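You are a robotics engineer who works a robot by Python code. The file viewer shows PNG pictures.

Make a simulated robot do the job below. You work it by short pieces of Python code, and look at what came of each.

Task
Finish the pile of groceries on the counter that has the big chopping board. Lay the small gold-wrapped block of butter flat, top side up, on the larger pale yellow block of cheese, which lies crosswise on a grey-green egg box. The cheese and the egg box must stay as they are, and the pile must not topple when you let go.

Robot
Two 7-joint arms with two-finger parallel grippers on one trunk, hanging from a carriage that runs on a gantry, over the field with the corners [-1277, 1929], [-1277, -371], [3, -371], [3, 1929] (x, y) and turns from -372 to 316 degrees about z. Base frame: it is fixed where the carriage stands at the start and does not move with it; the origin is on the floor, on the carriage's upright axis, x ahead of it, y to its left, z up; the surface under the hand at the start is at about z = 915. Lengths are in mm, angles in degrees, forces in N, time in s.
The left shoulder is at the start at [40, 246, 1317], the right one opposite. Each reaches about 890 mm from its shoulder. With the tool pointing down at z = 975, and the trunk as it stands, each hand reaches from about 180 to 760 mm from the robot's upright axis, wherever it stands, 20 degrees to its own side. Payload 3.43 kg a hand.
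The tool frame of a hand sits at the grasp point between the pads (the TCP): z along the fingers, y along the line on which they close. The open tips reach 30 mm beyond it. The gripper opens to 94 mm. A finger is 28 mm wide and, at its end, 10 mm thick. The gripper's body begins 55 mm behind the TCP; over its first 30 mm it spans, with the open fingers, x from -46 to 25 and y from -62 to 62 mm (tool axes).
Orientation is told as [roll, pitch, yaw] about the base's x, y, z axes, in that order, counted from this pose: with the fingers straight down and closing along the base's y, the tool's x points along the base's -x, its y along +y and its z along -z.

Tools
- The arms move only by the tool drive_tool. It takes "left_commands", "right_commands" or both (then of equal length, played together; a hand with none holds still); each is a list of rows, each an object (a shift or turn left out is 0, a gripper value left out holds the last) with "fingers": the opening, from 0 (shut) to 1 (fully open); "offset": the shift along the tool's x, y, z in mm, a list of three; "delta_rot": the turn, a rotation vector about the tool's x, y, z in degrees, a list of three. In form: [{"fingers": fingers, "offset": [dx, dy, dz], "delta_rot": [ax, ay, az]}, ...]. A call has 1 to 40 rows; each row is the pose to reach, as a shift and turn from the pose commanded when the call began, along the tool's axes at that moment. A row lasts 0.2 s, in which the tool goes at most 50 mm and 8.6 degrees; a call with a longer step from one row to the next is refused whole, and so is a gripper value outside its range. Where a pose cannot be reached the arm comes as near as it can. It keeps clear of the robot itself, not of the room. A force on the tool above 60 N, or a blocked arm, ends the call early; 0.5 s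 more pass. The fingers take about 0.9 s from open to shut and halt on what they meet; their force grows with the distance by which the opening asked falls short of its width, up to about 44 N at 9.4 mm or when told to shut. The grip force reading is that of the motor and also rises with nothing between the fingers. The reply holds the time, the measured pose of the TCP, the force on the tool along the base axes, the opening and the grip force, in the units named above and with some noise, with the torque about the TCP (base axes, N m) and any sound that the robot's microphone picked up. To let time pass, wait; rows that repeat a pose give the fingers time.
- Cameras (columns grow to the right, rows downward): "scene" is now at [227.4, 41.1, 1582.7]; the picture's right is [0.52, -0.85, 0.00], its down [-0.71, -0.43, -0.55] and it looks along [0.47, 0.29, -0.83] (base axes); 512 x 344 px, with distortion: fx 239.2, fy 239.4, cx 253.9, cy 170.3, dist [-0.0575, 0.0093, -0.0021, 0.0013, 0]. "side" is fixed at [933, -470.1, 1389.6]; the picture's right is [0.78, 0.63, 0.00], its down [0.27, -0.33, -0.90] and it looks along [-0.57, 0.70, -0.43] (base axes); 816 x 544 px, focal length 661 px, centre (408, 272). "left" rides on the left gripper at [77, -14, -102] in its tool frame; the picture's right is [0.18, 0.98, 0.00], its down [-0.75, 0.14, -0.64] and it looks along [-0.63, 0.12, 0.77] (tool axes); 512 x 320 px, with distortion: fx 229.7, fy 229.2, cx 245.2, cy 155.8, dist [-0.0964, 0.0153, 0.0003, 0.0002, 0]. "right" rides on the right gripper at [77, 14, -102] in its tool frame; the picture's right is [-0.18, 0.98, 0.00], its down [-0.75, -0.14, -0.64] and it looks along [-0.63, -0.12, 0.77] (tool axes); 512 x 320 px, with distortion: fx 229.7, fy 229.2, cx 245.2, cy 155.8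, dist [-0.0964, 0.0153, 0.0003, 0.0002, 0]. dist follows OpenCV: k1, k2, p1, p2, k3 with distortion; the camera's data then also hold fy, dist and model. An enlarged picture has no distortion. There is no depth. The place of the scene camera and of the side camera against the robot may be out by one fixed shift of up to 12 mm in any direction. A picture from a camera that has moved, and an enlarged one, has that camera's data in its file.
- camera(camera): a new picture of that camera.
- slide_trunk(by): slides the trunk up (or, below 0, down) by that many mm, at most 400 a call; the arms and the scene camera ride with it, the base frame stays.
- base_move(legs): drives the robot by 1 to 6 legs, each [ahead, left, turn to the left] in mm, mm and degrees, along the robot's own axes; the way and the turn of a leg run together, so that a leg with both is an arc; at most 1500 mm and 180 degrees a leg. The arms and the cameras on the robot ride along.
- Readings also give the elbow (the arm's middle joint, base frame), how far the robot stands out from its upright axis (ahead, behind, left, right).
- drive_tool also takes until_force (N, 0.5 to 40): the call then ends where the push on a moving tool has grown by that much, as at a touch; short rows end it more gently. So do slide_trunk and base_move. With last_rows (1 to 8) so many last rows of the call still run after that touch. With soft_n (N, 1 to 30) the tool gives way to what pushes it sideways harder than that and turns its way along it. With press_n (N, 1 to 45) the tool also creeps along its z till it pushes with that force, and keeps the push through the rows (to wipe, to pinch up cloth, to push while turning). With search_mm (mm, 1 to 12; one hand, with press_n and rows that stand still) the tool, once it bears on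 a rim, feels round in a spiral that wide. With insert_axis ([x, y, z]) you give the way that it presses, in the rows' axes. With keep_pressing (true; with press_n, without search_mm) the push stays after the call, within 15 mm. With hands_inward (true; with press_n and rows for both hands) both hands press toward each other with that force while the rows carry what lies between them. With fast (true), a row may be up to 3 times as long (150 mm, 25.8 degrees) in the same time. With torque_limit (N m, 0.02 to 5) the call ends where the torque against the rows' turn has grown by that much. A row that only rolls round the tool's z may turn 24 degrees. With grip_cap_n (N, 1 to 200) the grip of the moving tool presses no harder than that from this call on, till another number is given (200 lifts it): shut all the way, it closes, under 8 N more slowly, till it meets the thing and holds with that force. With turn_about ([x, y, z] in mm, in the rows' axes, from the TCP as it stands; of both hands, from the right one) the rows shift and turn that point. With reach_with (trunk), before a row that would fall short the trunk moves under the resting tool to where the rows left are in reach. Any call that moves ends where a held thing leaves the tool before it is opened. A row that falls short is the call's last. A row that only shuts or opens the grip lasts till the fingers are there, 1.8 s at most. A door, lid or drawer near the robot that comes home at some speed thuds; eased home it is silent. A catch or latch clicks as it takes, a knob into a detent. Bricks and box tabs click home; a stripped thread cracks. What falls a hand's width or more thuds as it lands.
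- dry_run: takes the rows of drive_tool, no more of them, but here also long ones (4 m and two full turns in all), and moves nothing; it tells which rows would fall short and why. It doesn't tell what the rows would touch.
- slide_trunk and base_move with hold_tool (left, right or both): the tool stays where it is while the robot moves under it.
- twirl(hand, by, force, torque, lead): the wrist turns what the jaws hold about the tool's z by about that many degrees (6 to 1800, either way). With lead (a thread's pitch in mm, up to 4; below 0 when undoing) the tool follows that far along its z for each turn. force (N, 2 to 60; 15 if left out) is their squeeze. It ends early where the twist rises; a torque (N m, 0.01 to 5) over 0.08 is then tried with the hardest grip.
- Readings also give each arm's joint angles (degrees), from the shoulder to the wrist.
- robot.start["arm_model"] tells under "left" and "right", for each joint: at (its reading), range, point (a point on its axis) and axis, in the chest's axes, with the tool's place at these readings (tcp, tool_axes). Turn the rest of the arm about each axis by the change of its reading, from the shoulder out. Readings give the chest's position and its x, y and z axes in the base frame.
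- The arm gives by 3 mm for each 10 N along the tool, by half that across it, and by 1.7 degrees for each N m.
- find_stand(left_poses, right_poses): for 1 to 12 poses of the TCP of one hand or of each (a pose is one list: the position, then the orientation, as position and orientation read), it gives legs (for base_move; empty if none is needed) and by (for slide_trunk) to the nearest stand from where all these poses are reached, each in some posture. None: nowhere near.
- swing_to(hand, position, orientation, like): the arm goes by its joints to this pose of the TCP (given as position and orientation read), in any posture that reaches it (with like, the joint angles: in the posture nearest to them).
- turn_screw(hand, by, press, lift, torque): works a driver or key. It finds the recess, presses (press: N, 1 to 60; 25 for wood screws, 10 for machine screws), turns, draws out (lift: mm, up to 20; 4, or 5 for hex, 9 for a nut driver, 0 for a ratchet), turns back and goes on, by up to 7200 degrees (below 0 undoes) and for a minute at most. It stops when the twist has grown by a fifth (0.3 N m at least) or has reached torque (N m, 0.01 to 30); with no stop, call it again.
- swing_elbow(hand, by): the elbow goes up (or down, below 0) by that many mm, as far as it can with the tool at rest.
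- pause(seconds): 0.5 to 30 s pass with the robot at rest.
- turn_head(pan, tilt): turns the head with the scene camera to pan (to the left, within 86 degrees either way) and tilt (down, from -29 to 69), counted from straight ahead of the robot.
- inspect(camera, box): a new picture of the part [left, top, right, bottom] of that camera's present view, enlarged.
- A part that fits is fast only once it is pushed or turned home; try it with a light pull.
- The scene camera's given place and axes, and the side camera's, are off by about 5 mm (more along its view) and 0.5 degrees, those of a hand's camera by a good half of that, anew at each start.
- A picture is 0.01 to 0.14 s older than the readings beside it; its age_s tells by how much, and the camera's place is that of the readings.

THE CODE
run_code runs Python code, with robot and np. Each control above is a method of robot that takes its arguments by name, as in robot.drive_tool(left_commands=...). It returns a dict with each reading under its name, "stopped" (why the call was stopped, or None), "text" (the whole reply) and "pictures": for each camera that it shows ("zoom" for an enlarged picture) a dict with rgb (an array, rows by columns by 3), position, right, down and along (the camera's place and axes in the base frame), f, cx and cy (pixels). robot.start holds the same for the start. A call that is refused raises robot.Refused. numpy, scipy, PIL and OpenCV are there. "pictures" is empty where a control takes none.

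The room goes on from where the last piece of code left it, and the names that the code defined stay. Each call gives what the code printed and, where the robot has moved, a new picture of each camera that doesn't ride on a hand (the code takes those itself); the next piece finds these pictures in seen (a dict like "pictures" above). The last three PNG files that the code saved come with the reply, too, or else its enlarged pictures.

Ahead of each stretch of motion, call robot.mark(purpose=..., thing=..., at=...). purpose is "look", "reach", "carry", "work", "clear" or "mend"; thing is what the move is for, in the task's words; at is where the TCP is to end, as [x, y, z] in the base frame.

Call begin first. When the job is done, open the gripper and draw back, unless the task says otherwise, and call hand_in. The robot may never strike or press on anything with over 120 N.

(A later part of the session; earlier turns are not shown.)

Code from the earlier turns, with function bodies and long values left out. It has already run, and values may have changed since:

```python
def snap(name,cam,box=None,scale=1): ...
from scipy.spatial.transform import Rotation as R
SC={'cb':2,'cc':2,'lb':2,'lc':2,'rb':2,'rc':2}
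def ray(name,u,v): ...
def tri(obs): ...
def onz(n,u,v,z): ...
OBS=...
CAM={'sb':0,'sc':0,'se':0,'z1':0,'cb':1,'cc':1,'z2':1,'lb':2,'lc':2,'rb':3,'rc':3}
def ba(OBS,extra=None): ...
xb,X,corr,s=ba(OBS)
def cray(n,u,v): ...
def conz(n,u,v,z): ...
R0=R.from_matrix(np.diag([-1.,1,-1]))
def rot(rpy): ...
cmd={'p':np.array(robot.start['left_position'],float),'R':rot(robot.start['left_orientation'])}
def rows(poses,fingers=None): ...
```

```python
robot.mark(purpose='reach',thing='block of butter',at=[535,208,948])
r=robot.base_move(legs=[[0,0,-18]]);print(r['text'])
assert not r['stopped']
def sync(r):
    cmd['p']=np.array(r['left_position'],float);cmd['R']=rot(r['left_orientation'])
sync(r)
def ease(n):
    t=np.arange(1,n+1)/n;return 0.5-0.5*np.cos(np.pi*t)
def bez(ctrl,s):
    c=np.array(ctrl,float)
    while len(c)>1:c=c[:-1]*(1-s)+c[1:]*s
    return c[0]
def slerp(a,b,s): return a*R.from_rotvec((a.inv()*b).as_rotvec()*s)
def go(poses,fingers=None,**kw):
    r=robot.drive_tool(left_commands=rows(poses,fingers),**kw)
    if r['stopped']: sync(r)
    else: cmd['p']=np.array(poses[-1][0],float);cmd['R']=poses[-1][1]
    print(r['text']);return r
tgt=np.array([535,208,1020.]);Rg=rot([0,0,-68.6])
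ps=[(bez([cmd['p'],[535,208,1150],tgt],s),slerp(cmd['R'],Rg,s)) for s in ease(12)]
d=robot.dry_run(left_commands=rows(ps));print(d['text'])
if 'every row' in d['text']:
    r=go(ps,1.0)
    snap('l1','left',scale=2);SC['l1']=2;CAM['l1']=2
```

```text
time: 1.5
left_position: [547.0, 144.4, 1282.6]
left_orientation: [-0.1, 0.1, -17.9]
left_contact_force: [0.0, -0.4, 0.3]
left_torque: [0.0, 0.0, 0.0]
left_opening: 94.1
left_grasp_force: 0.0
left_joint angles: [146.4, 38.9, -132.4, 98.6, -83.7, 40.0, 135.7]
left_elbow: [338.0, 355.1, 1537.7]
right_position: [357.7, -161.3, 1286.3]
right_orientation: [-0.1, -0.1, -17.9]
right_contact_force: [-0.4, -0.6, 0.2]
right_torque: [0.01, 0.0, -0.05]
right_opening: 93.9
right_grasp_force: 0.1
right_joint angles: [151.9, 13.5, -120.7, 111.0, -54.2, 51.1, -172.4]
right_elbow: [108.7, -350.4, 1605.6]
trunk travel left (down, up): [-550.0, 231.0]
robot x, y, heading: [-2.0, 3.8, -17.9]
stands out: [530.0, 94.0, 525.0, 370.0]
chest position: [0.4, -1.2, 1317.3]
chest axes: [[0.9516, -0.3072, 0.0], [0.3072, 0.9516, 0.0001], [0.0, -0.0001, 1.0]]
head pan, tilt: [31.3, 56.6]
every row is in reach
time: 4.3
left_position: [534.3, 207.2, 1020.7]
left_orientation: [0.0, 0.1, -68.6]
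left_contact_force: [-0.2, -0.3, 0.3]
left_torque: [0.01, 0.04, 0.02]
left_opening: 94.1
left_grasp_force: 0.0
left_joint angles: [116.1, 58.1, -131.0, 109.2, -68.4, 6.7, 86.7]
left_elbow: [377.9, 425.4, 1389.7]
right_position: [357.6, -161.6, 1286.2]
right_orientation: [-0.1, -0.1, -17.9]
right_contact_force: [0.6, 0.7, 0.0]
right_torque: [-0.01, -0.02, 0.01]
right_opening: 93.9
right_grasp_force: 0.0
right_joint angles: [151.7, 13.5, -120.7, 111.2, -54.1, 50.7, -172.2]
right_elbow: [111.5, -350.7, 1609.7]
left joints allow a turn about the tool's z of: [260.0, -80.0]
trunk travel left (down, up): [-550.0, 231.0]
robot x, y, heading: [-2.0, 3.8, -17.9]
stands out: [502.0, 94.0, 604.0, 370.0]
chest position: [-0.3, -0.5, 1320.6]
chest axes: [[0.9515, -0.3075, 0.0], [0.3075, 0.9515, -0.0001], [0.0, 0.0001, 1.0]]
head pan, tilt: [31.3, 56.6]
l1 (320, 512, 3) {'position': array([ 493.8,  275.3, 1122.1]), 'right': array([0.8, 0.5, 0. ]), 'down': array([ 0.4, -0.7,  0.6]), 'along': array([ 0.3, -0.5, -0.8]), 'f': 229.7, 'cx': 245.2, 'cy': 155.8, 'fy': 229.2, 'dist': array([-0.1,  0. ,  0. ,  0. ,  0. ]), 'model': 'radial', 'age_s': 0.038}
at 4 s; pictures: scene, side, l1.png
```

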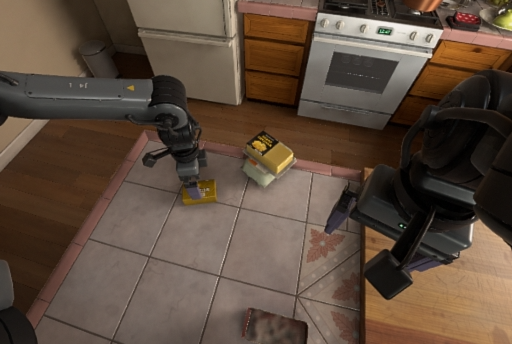

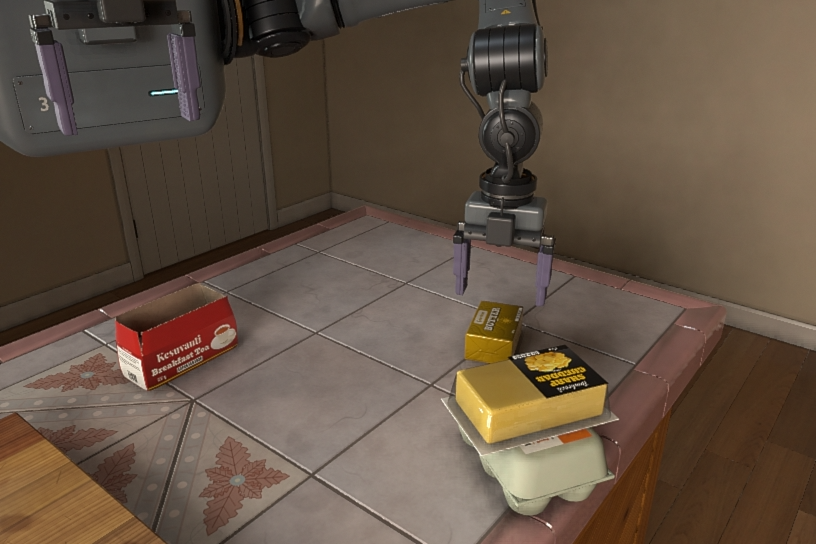

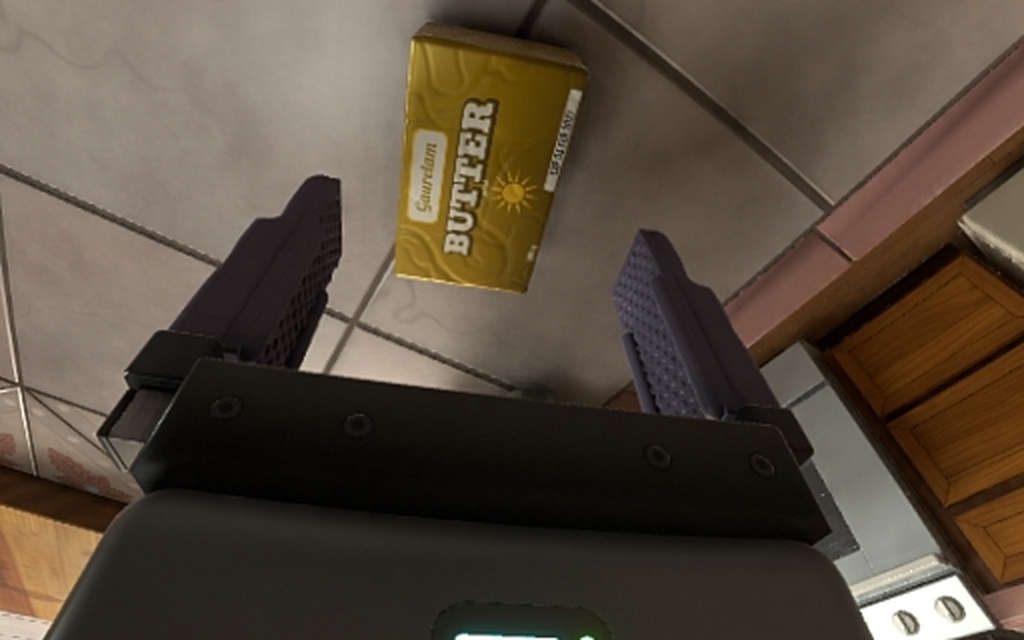

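```python
new={'bTR':(412,38),'bBR':(587,68),'bBL':(527,293),'bTL':(396,276),'sun':(513,192)}
for k,uv in new.items():
    print(k,conz('l1',*uv,X[k][2]),X[k]);OBS[k]['l1']=uv
xb,X,corr,s=ba(OBS);print(s.cost)
for k in X: print(k,X[k])
bc=np.mean([X[k] for k in('bTL','bTR','bBR','bBL')],0);print('butter',bc)
snap('sf','side',[430,210,590,380]);CAM['sf']=0
snap('cp','scene',[230,120,310,195],scale=2);
```

```text
bTR [485.4 240.7 948.1] [489.  242.8 948.1]
bBR [541.6 264.4 947.3] [544.8 265.2 947.3]
bBL [580.3 171.3 947.8] [581.  173.2 947.8]
bTL [522.8 147.9 948.5] [524.5 151.5 948.5]
sun [545.4 211.6 949.1] [547.7 213.2 949.1]
21.0312506349009
bTL [521.9 152.4 951.9]
bTR [486.2 243.1 951.8]
bBR [541.7 265.6 950.7]
bBL [578.1 174.3 950.8]
sun [544.7 213.9 952.3]
bTL0 [522.2 151.9 913.7]
bTR0 [486.3 243.3 913.7]
tile [520.9 282.  911.1]
cA [ 647.1   39.  1023.2]
cB [ 711.2    1.5 1022.1]
cC [ 682.3   98.6 1022.3]
cD [ 747.    60.1 1022.3]
k1 [605.1 -16.4 983.5]
k2 [684.2 -63.1 983.7]
e1 [588.7  18.8 945.1]
e2 [642.3 109.6 943.8]
l1 [614.1  23.6 983.6]
l2 [650.6  85.1 983.4]
l3 [634.8  58.2 982.9]
butter [532.  208.8 951.3]
sf (544, 816, 3) {'position': array([ 933. , -470.1, 1389.6]), 'right': array([0.8, 0.6, 0. ]), 'down': array([ 0.3, -0.3, -0.9]), 'along': array([-0.6,  0.7, -0.4]), 'f': 2116.3, 'cx': 81.6, 'cy': 198.4, 'age_s': 0.103}
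cp (346, 512, 3) {'position': array([ 229. ,  -30.9, 1585.3]), 'right': array([ 0.2, -1. ,  0. ]), 'down': array([-0.8, -0.2, -0.6]), 'along': array([ 0.5,  0.1, -0.8]), 'f': 1099.4, 'cx': 181.5, 'cy': 231.7, 'age_s': 0.045}
at 4 s; pictures: sf.png, cp.png
```

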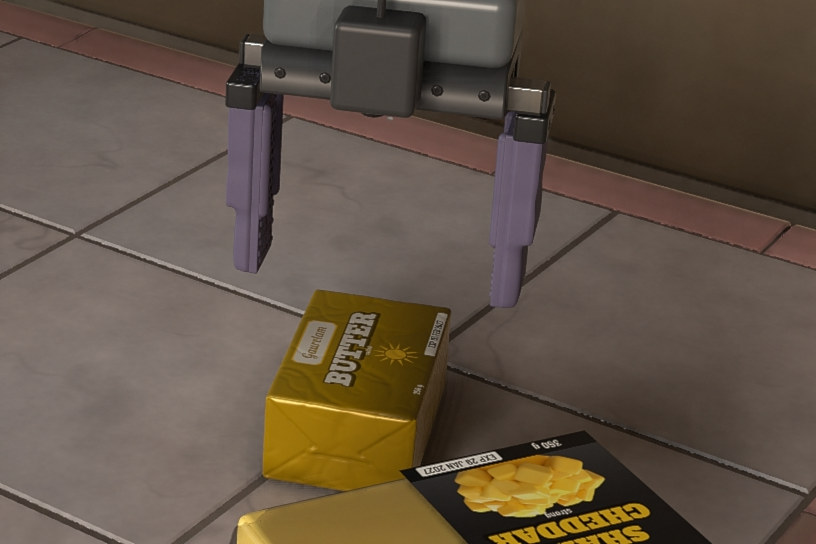

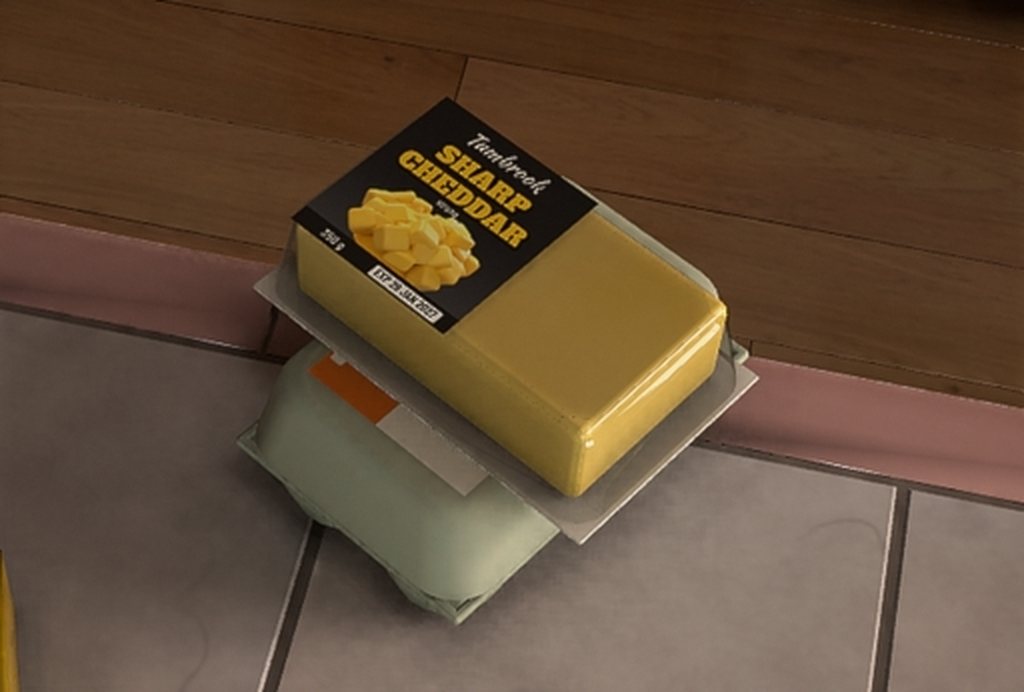

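```python
robot.mark(purpose='reach',thing='block of butter',at=[532,208.5,951])
g=np.array([532.3,208.6,951.]);p0=cmd['p'].copy()
e=ease(6)
ps=[(bez([p0,[g[0],g[1],985],g],s),Rg) for s in e]+[(g,Rg)]
fi=[1-0.15*s for s in e]+[0.0]
r=go(ps,fi,grip_cap_n=15)
snap('l2','left',scale=2);SC['l2']=2;CAM['l2']=2
snap('sg','side',[430,240,590,380]);CAM['sg']=0
```

```text
time: 7.3
left_position: [531.0, 209.9, 951.6]
left_orientation: [0.4, 0.3, -68.5]
left_contact_force: [-0.4, -0.3, 0.5]
left_torque: [-0.04, 0.0, 0.05]
left_opening: 66.6
left_grasp_force: 12.5
left_joint angles: [102.0, 58.1, -125.5, 105.2, -64.2, -0.6, 84.4]
left_elbow: [388.2, 421.6, 1345.1]
right_position: [357.7, -161.5, 1286.4]
right_orientation: [-0.1, -0.1, -17.9]
right_contact_force: [0.1, -0.9, -0.2]
right_torque: [-0.01, 0.01, -0.03]
right_opening: 93.9
right_grasp_force: 0.1
right_joint angles: [151.6, 13.5, -120.7, 111.3, -54.1, 50.6, -172.2]
right_elbow: [111.5, -350.7, 1609.7]
left joints allow a turn about the tool's z of: [260.0, -90.0]
trunk travel left (down, up): [-550.0, 231.0]
robot x, y, heading: [-2.0, 3.8, -17.9]
stands out: [498.0, 94.0, 602.0, 370.0]
chest position: [-0.3, -0.4, 1321.1]
chest axes: [[0.9515, -0.3075, 0.0], [0.3075, 0.9515, 0.0], [0.0, 0.0, 1.0]]
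head pan, tilt: [31.3, 56.6]
l2 (320, 512, 3) {'position': array([ 490.5,  276. , 1052.8]), 'right': array([0.8, 0.5, 0. ]), 'down': array([ 0.4, -0.7,  0.6]), 'along': array([ 0.3, -0.5, -0.8]), 'f': 229.7, 'cx': 245.2, 'cy': 155.8, 'fy': 229.2, 'dist': array([-0.1,  0. ,  0. ,  0. ,  0. ]), 'model': 'radial', 'age_s': 0.042}
sg (544, 816, 3) {'position': array([ 933. , -470.1, 1389.6]), 'right': array([0.8, 0.6, 0. ]), 'down': array([ 0.3, -0.3, -0.9]), 'along': array([-0.6,  0.7, -0.4]), 'f': 2569.9, 'cx': 11.7, 'cy': 124.3, 'age_s': 0.04}
at 7 s; pictures: scene, side, l2.png, sg.png
```

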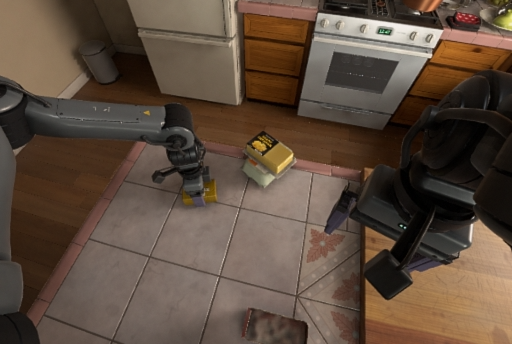

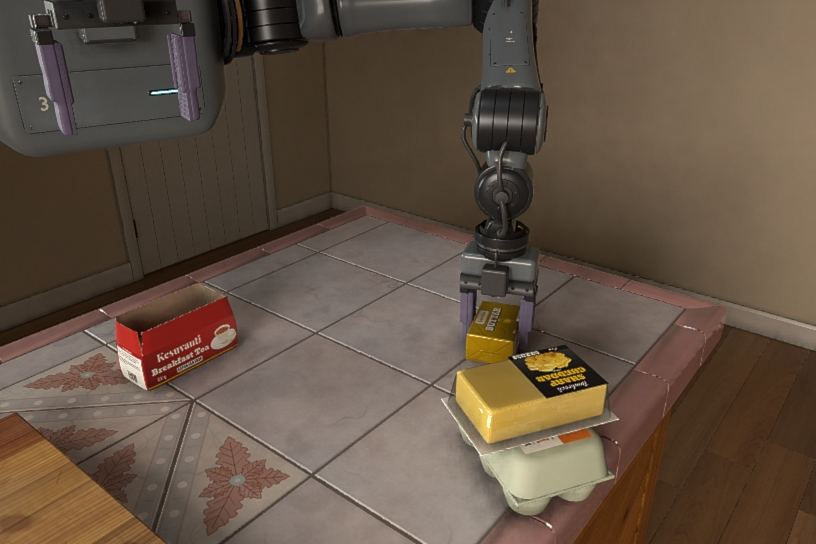

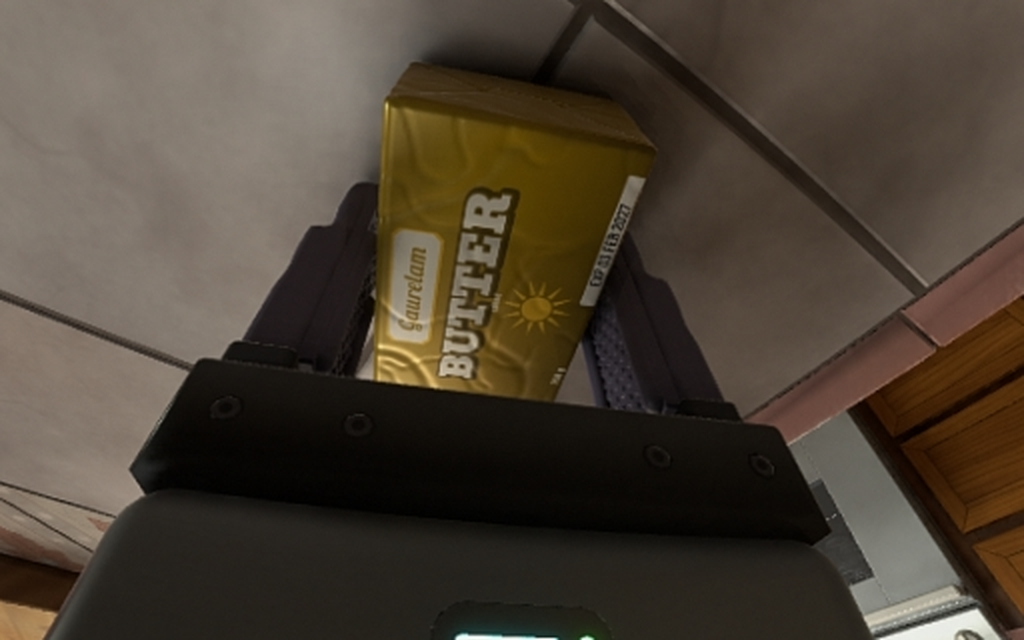

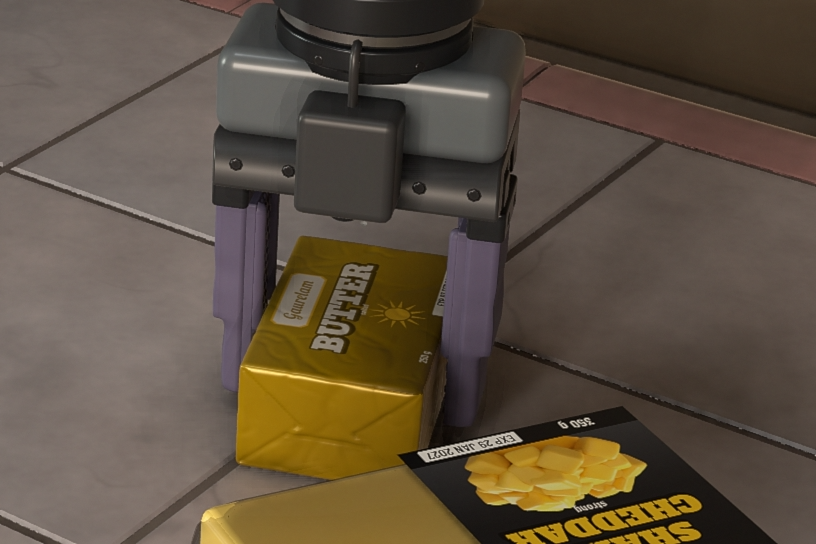

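```python
r=robot.pause(seconds=0.5);print(r['text'])
snap('l3','left',scale=2);SC['l3']=2;CAM['l3']=2
snap('sg2','side',[430,240,590,380]);CAM['sg2']=0
```

```text
time: 7.8
left_position: [531.0, 209.9, 951.6]
left_orientation: [0.4, 0.3, -68.5]
left_contact_force: [0.3, -0.3, 0.8]
left_mean force: [-0.29, 0.02, 0.29]
left_torque: [0.04, -0.04, -0.05]
left_opening: 66.6
left_grasp_force: 12.9
left_joint angles: [102.0, 58.1, -125.5, 105.2, -64.2, -0.6, 84.3]
left_elbow: [388.2, 421.6, 1345.1]
right_position: [357.7, -161.6, 1286.4]
right_orientation: [-0.1, -0.1, -17.9]
right_contact_force: [-0.5, -0.5, 0.9]
right_mean force: [0.16, -0.23, 0.28]
right_torque: [0.0, 0.03, 0.01]
right_opening: 93.9
right_grasp_force: 0.0
right_joint angles: [151.6, 13.5, -120.7, 111.3, -54.1, 50.6, -172.2]
right_elbow: [111.5, -350.7, 1609.7]
trunk travel left (down, up): [-550.0, 231.0]
robot x, y, heading: [-2.0, 3.8, -17.9]
stands out: [498.0, 94.0, 602.0, 370.0]
chest position: [-0.3, -0.4, 1321.1]
chest axes: [[0.9515, -0.3076, 0.0], [0.3076, 0.9515, 0.0], [0.0, 0.0, 1.0]]
head pan, tilt: [31.3, 56.6]
l3 (320, 512, 3) {'position': array([ 490.5,  276. , 1052.8]), 'right': array([0.8, 0.5, 0. ]), 'down': array([ 0.4, -0.7,  0.6]), 'along': array([ 0.3, -0.5, -0.8]), 'f': 229.7, 'cx': 245.2, 'cy': 155.8, 'fy': 229.2, 'dist': array([-0.1,  0. ,  0. ,  0. ,  0. ]), 'model': 'radial', 'age_s': 0.02}
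sg2 (544, 816, 3) {'position': array([ 933. , -470.1, 1389.6]), 'right': array([0.8, 0.6, 0. ]), 'down': array([ 0.3, -0.3, -0.9]), 'along': array([-0.6,  0.7, -0.4]), 'f': 2569.9, 'cx': 11.7, 'cy': 124.3, 'age_s': 0.084}
at 8 s; pictures: scene, side, l3.png, sg2.png
```

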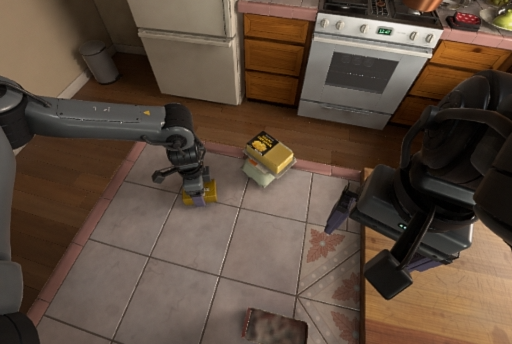

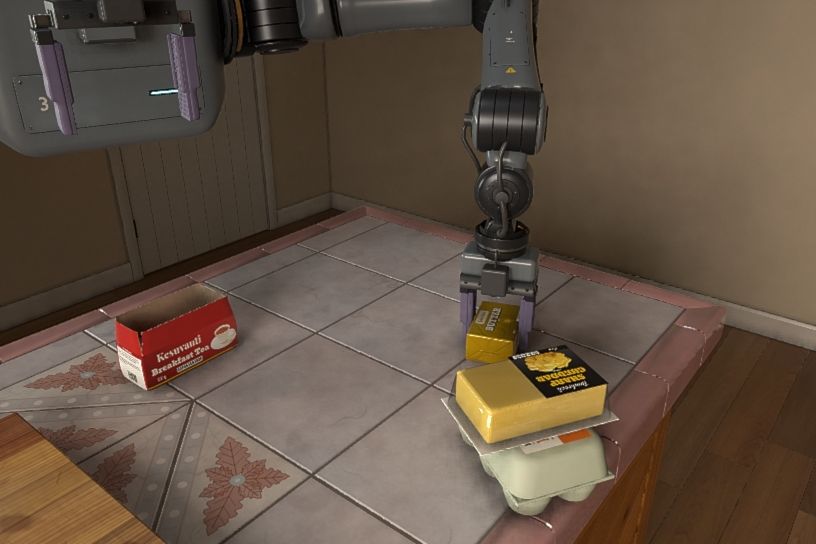

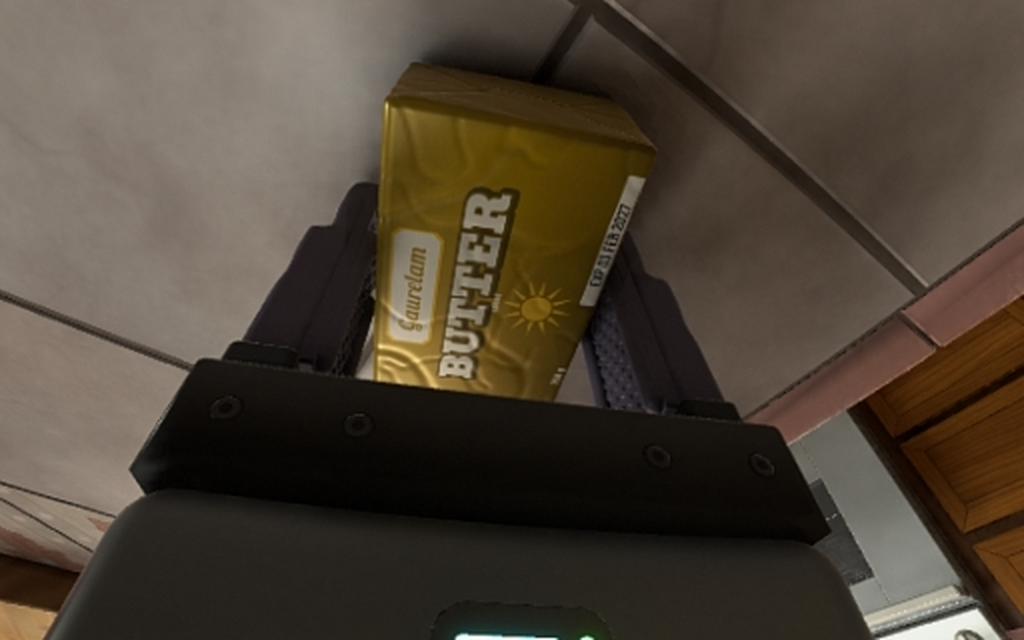

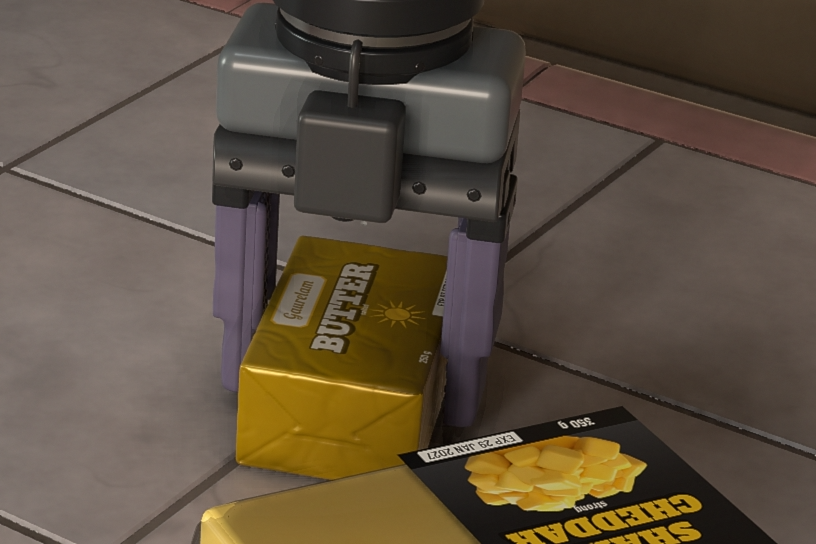

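```python
zk=X['k1'][2]
kc=np.mean([X['k1'],X['k2'],conz('sc',753,346,zk),conz('cc',233,214,zk)],0);print('cheese centre',kc)
hov=np.array([kc[0],kc[1],1080.]);Rp=rot([0,0,-120.6])
p0=cmd['p'].copy()
ctrl=[p0,p0+[0,0,100],[p0[0],p0[1],1130],[hov[0],hov[1],1135],hov]
def sm(t): t=np.clip(t,0,1);return t*t*(3-2*t)
ps=[(bez(ctrl,s),slerp(Rg,Rp,sm((s-0.08)/0.85))) for s in ease(16)]
for p,_ in ps: print(p,round(np.linalg.norm(p[:2]-kc[:2])))
d=robot.dry_run(left_commands=rows(ps));print(d['text'])
ok=all(p[2]>1075 for p,_ in ps if np.linalg.norm(p[:2]-kc[:2])<140)
if 'every row' in d['text'] and ok:
    robot.mark(purpose='carry',thing='block of butter',at=[float(kc[0]),float(kc[1]),1060])
    r=go(ps)
    snap('l4','left',scale=2);SC['l4']=2;CAM['l4']=2
    snap('sh','side',[420,260,660,480]);CAM['sh']=0
    snap('ch','scene',[230,105,315,195],scale=2);SC['ch']=2
```

```text
cheese centre [682.3  24.6 983.5]
[532.3 208.6 954.8] 237
[532.3 208.6 966. ] 237
[532.6 208.2 983.7] 237
[ 534.   206.5 1006.2] 235
[ 537.8  201.9 1031.5] 229
[ 545.9  192.  1056.8] 216
[ 559.6  175.1 1079.5] 194
[ 579.2  151.1 1097.2] 163
[ 603.   121.9 1108.3] 126
[ 627.8   91.5 1112.6] 86
[ 650.    64.3 1110.7] 51
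[ 666.6   43.9 1104.4] 25
[ 676.6   31.6 1096. ] 9
[ 681.1   26.1 1087.8] 2
[ 682.2   24.7 1082.1] 0
[ 682.3   24.6 1080. ] 0
every row is in reach
Traceback (most recent call last):
  File "code15", line 13, in <module>
    r=go(ps)
  File "code11", line 15, in go
    r=robot.drive_tool(left_commands=rows(poses,fingers),**kw)
Refused: row 8 steps farther than a row can; nothing moved
at 8 s; pictures: scene, side
```

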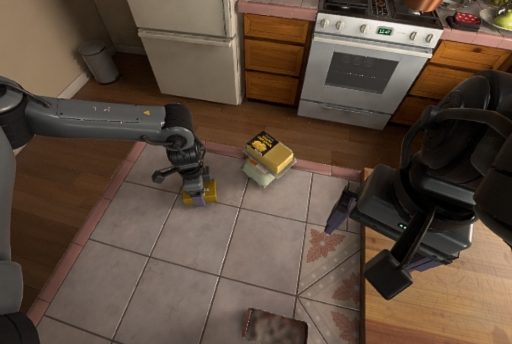

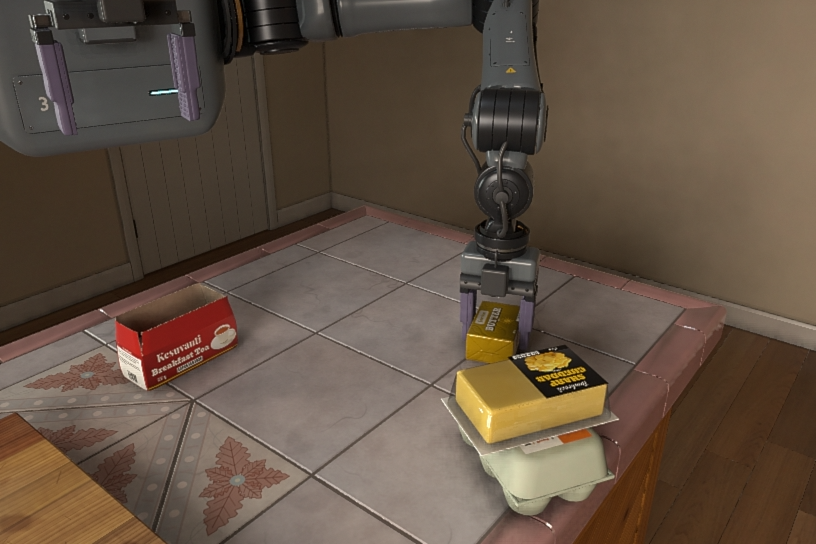

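```python
ps=[(bez(ctrl,s),slerp(Rg,Rp,np.clip((s-0.06)/0.92,0,1))) for s in ease(18)]
print(max(np.degrees((a[1].inv()*b[1]).magnitude()) for a,b in zip(ps,ps[1:])),max(np.linalg.norm(a[0]-b[0]) for a,b in zip(ps,ps[1:])))
robot.mark(purpose='carry',thing='block of butter',at=[float(kc[0]),float(kc[1]),1060])
r=go(ps)
snap('l4','left',scale=2);SC['l4']=2;CAM['l4']=2
snap('sh','side',[420,260,660,480]);CAM['sh']=0
snap('ch','scene',[230,105,315,195],scale=2);SC['ch']=2
```

```text
4.907448499282831 35.398720644947964
time: 12.0
left_position: [680.6, 25.2, 1080.2]
left_orientation: [-0.2, 0.2, -120.8]
left_contact_force: [0.2, 0.5, -2.7]
left_torque: [-0.03, 0.01, 0.01]
left_opening: 66.6
left_grasp_force: 13.7
left_joint angles: [108.0, 16.1, -129.0, 57.4, -70.3, 32.3, 28.1]
left_elbow: [441.5, 189.0, 1399.8]
right_position: [357.5, -161.6, 1286.3]
right_orientation: [-0.1, -0.1, -17.9]
right_contact_force: [0.2, 0.7, 0.4]
right_torque: [0.02, 0.02, 0.03]
right_opening: 93.9
right_grasp_force: 0.0
right_joint angles: [151.9, 13.5, -120.7, 111.0, -54.2, 51.0, -172.4]
right_elbow: [110.6, -349.5, 1605.2]
left joints allow a turn about the tool's z of: [210.0, -150.0]
trunk travel left (down, up): [-550.0, 231.0]
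robot x, y, heading: [-2.0, 3.8, -17.9]
stands out: [695.0, 94.0, 401.0, 370.0]
chest position: [-1.1, -0.4, 1317.6]
chest axes: [[0.9515, -0.3076, -0.0002], [0.3076, 0.9515, -0.0001], [0.0002, 0.0, 1.0]]
head pan, tilt: [31.3, 56.6]
l4 (320, 512, 3) {'position': array([ 709.1,   98.1, 1182.3]), 'right': array([ 0.9, -0.3, -0. ]), 'down': array([-0.3, -0.7,  0.6]), 'along': array([-0.2, -0.6, -0.8]), 'f': 229.7, 'cx': 245.2, 'cy': 155.8, 'fy': 229.2, 'dist': array([-0.1,  0. ,  0. ,  0. ,  0. ]), 'model': 'radial', 'age_s': 0.032}
sh (544, 816, 3) {'position': array([ 933. , -470.1, 1389.6]), 'right': array([0.8, 0.6, 0. ]), 'down': array([ 0.3, -0.3, -0.9]), 'along': array([-0.6,  0.7, -0.4]), 'f': 1635.4, 'cx': 81.6, 'cy': 29.7, 'age_s': 0.096}
ch (346, 512, 3) {'position': array([ 228.9,  -30.9, 1583.1]), 'right': array([ 0.2, -1. ,  0. ]), 'down': array([-0.8, -0.2, -0.6]), 'along': array([ 0.5,  0.1, -0.8]), 'f': 913.7, 'cx': 184.5, 'cy': 250.5, 'age_s': 0.039}
at 12 s; pictures: scene, side, l4.png, sh.png, ch.png
```

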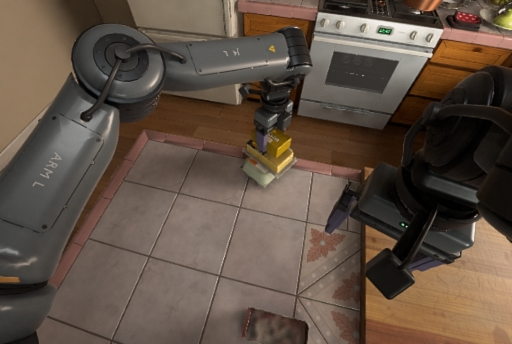

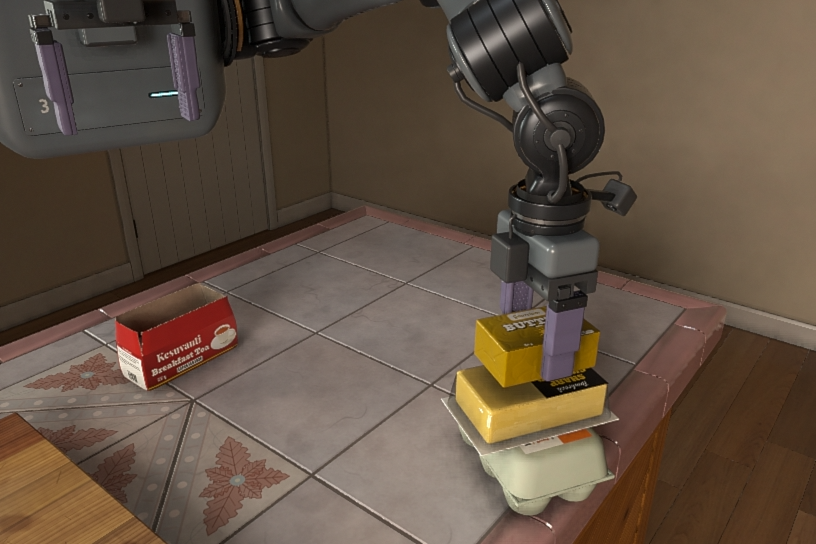

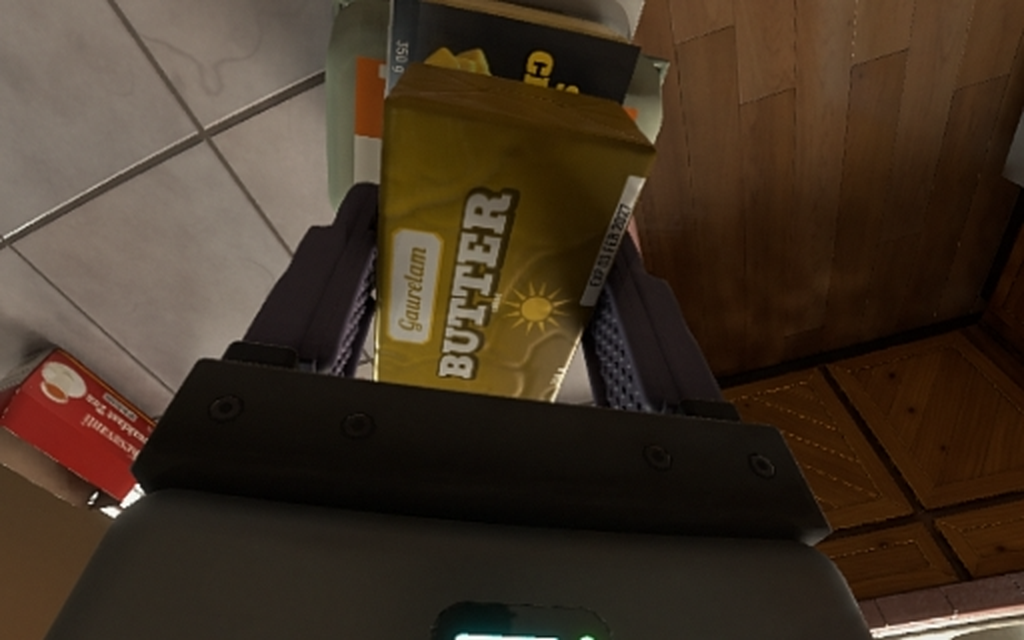

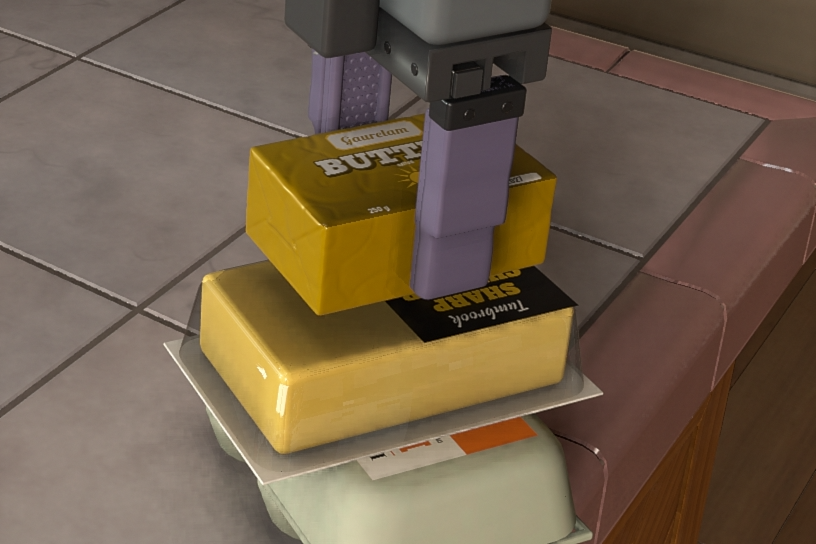

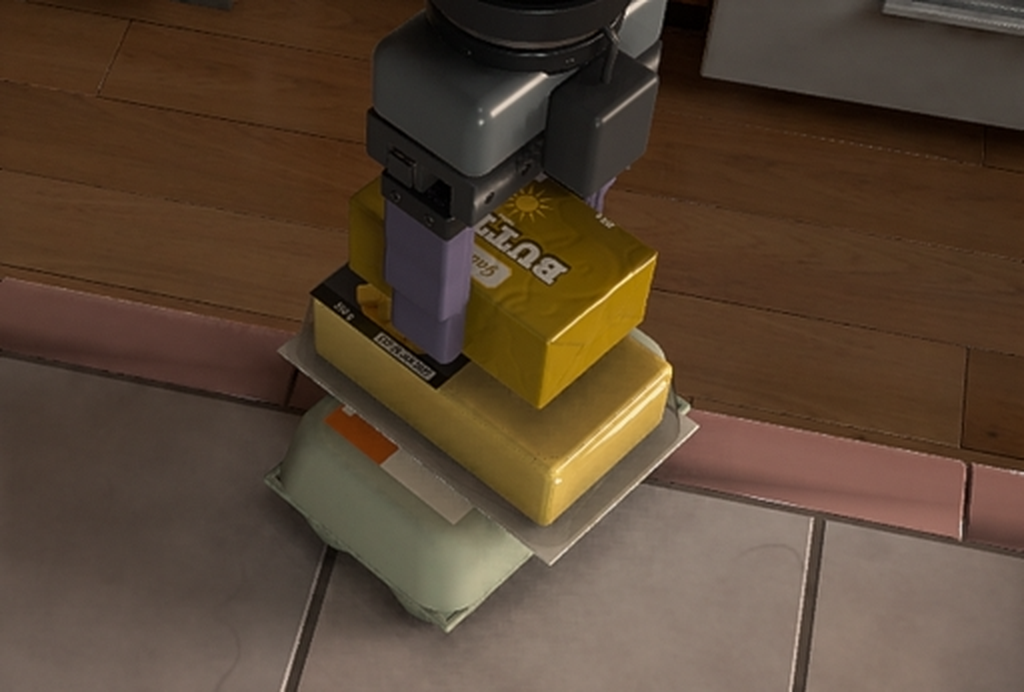

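```python
O={'TL':dict(sh=(250,148),ch=(546,344)),'BL':dict(sh=(326,226),ch=(657,252)),'TL0':dict(sh=(246,232),ch=(539,409)),'BL0':dict(sh=(321,316),ch=(643,319)),
'k1':dict(sh=(164,343),ch=(551,564)),'k2':dict(sh=(264,483),ch=(699,427)),'c1':dict(sh=(204,277),ch=(551,477)),'c2':dict(sh=(285,378),ch=(671,368))}
a=np.radians(59.3);U=np.array([[np.cos(a),np.sin(a),0],[-np.sin(a),np.cos(a),0],[0,0,1]])
for k,o in O.items():
    x,res=tri(o);print(k,x,U@(x-[kc[0],kc[1],0]),res)
zk2=tri(O['k1'])[0][2];zb=tri(O['BL'])[0][2]
for n,x in(('k3',onz('sh',603,393,zk2)),('k4',onz('ch',277,351,zk2)),('BR',onz('sh',557,177,zb)),('TR',onz('ch',350,199,zb))): print(n,U@(x-[kc[0],kc[1],0]))
print('hand cam',U@(conz('l4',641,46,1022.3)-[kc[0],kc[1],0]),U@(X['cD']-[kc[0],kc[1],0]))
```

```text
TL [ 635.5    2.7 1075.3] [ -42.7   29.1 1075.3] [1.3 1.3]
BL [ 687.9  -28.6 1075.3] [ -42.9  -31.9 1075.3] [2. 2.]
TL0 [ 635.5    2.4 1037. ] [ -43.    28.9 1037. ] [1.5 1.5]
BL0 [ 688.1  -28.2 1036.3] [ -42.4  -31.9 1036.3] [2.2 2.2]
k1 [606.8 -12.  978.2] [-70.   46.2 978.2] [1.8 1.8]
k2 [686.3 -58.7 977.8] [-69.6 -45.9 977.8] [2.3 2.3]
c1 [ 622.    -6.4 1014.5] [ -57.4   36.1 1014.5] [1.6 1.6]
c2 [ 683.6  -42.8 1015.1] [ -57.3  -35.5 1015.1] [1.8 1.8]
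k3 [ 83.4 -45.4 978.2]
k4 [ 79.4  47.6 978.2]
BR [  57.7  -30.7 1075.3]
TR [  53.8   28.7 1075.3]
hand cam [  62.8  -37.3 1022.3] [  63.6  -37.5 1022.3]
at 12 s; pictures: none, as the robot has not moved
```

```python
robot.mark(purpose='carry',thing='block of butter',at=[682,25,1060])
zs=[1076,1071,1067,1064.5,1063,1062,1061,1060,1059,1058,1057,1056]
ps=[(np.array([hov[0]-0.4,hov[1]+0.2,z]),Rp) for z in zs]
r=go(ps,until_force=2.0)
snap('si','side',[420,260,660,480]);CAM['si']=0
snap('ci','scene',[230,105,315,195],scale=2);SC['ci']=2
```

```text
time: 14.3
left_position: [680.1, 25.1, 1061.7]
left_orientation: [-0.1, 0.2, -120.8]
left_contact_force: [0.5, -0.1, -3.2]
left_torque: [-0.01, 0.02, 0.02]
left_opening: 66.6
left_grasp_force: 12.1
left_joint angles: [106.2, 16.4, -128.5, 57.6, -69.0, 30.7, 28.8]
left_elbow: [445.0, 191.4, 1391.5]
right_position: [357.5, -161.6, 1286.3]
right_orientation: [-0.1, -0.1, -17.9]
right_contact_force: [0.2, -0.3, -1.0]
right_torque: [0.01, 0.0, -0.01]
right_opening: 93.9
right_grasp_force: 0.1
right_joint angles: [151.9, 13.5, -120.7, 111.0, -54.2, 51.0, -172.4]
right_elbow: [110.6, -349.5, 1605.2]
left joints allow a turn about the tool's z of: [210.0, -150.0]
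trunk travel left (down, up): [-550.0, 231.0]
robot x, y, heading: [-2.0, 3.8, -17.9]
stands out: [695.0, 94.0, 403.0, 370.0]
chest position: [-1.1, -0.3, 1317.6]
chest axes: [[0.9515, -0.3076, -0.0002], [0.3076, 0.9515, -0.0001], [0.0002, 0.0, 1.0]]
head pan, tilt: [31.3, 56.6]
stopped in row 9 (left hand): the force on the tool changed by as much as was asked; the commanded pose now lies on the row's line, as far along as the tool got
si (544, 816, 3) {'position': array([ 933. , -470.1, 1389.6]), 'right': array([0.8, 0.6, 0. ]), 'down': array([ 0.3, -0.3, -0.9]), 'along': array([-0.6,  0.7, -0.4]), 'f': 1635.4, 'cx': 81.6, 'cy': 29.7, 'age_s': 0.096}
ci (346, 512, 3) {'position': array([ 228.9,  -30.9, 1583.1]), 'right': array([ 0.2, -1. ,  0. ]), 'down': array([-0.8, -0.2, -0.6]), 'along': array([ 0.5,  0.1, -0.8]), 'f': 913.7, 'cx': 184.5, 'cy': 250.5, 'age_s': 0.038}
at 14 s; pictures: scene, side, si.png, ci.png
```

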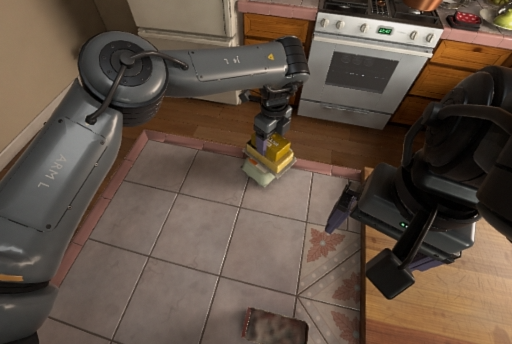

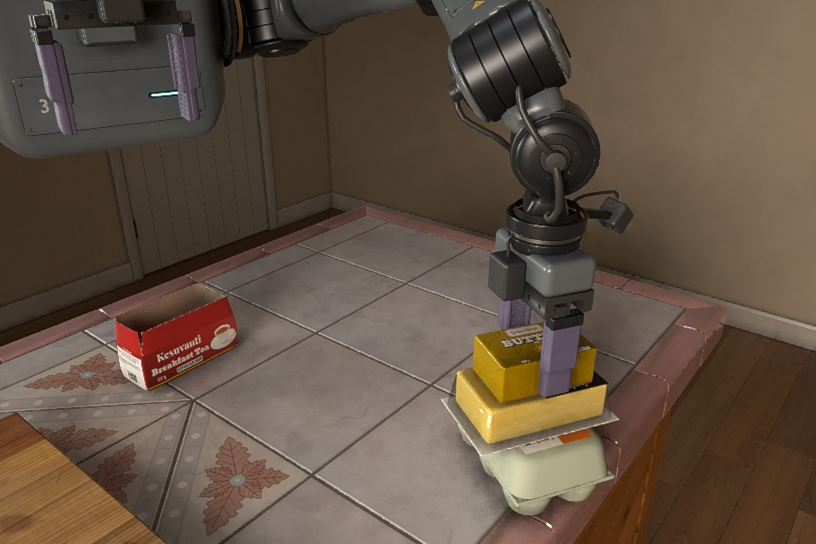

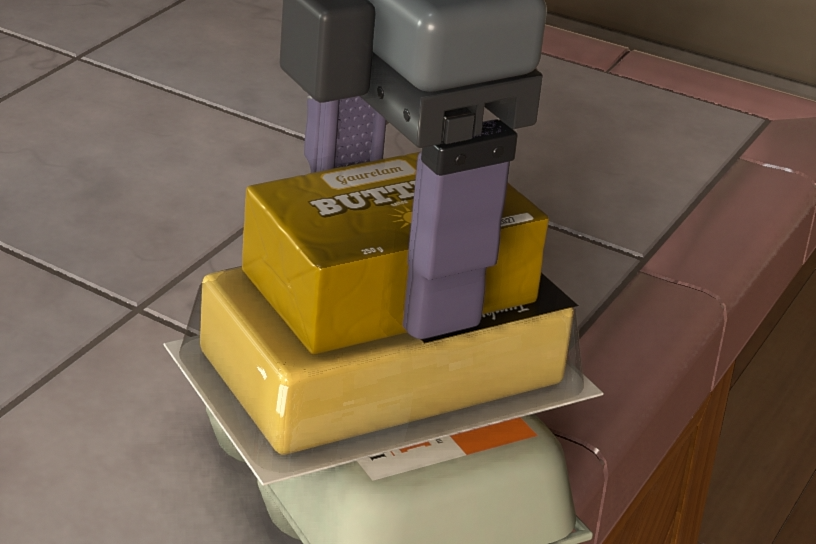

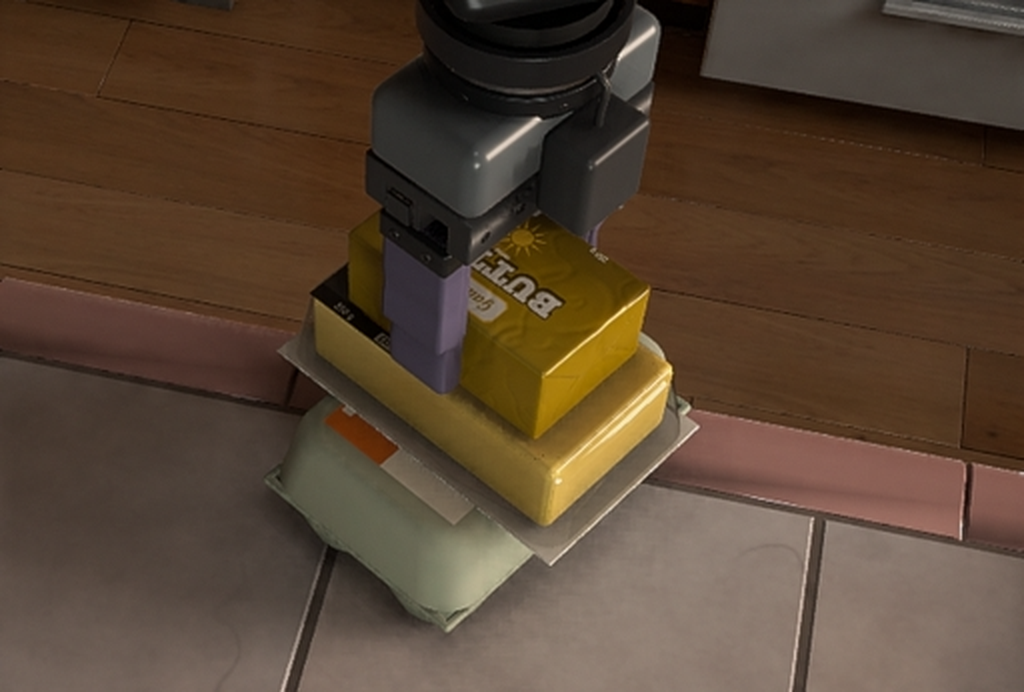

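```python
p1=cmd['p']+[0,0,-1.0];Rc=cmd['R']
end=np.array([630,75,1200.])
up=[(bez([p1,p1+[0,0,70],p1+[0,0,125],end],s),Rc) for s in ease(9)]
ps=[(p1,Rc),(p1,Rc)]+up
fi=[0.0,1.0]+[1.0]*len(up)
d=robot.dry_run(left_commands=rows(ps));print(d['text'])
if 'every row' in d['text']:
    robot.mark(purpose='clear',thing='block of butter',at=[float(v) for v in end])
    r=go(ps,fi)
    snap('sj','side',[420,290,660,540])
    snap('cj','scene',[230,105,315,195],scale=2);SC['cj']=2
    snap('l5','left',scale=2)
```

```text
every row is in reach
time: 17.4
left_position: [629.6, 73.8, 1200.5]
left_orientation: [-0.1, 0.2, -120.8]
left_contact_force: [-0.2, 0.8, 0.5]
left_torque: [-0.02, -0.01, 0.0]
left_opening: 94.1
left_grasp_force: 0.0
left_joint angles: [127.5, 26.2, -131.5, 78.7, -75.0, 36.8, 32.1]
left_elbow: [402.7, 264.1, 1493.5]
right_position: [357.5, -161.5, 1286.2]
right_orientation: [-0.1, -0.1, -17.9]
right_contact_force: [0.2, 0.5, 0.3]
right_torque: [0.03, -0.03, 0.01]
right_opening: 93.9
right_grasp_force: 0.0
right_joint angles: [151.8, 13.5, -120.7, 111.1, -54.2, 51.0, -172.4]
right_elbow: [110.6, -349.5, 1605.2]
left joints allow a turn about the tool's z of: [210.0, -140.0]
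trunk travel left (down, up): [-550.0, 231.0]
robot x, y, heading: [-2.0, 3.8, -17.9]
stands out: [640.0, 94.0, 460.0, 370.0]
chest position: [-1.1, -0.3, 1318.1]
chest axes: [[0.9515, -0.3076, -0.0001], [0.3076, 0.9515, 0.0], [0.0001, -0.0001, 1.0]]
head pan, tilt: [31.3, 56.6]
sj (544, 816, 3) {'position': array([ 933. , -470.1, 1389.6]), 'right': array([0.8, 0.6, 0. ]), 'down': array([ 0.3, -0.3, -0.9]), 'along': array([-0.6,  0.7, -0.4]), 'f': 1439.1, 'cx': 120.8, 'cy': -39.2, 'age_s': 0.103}
cj (346, 512, 3) {'position': array([ 229. ,  -30.8, 1583.6]), 'right': array([ 0.2, -1. , -0. ]), 'down': array([-0.8, -0.2, -0.6]), 'along': array([ 0.5,  0.1, -0.8]), 'f': 913.7, 'cx': 184.5, 'cy': 250.5, 'age_s': 0.046}
l5 (320, 512, 3) {'position': array([ 658.6,  147.2, 1300.8]), 'right': array([ 0.9, -0.3, -0. ]), 'down': array([-0.3, -0.7,  0.6]), 'along': array([-0.2, -0.6, -0.8]), 'f': 229.7, 'cx': 245.2, 'cy': 155.8, 'fy': 229.2, 'dist': array([-0.1,  0. ,  0. ,  0. ,  0. ]), 'model': 'radial', 'age_s': 0.039}
at 17 s; pictures: scene, side, sj.png, cj.png, l5.png
```

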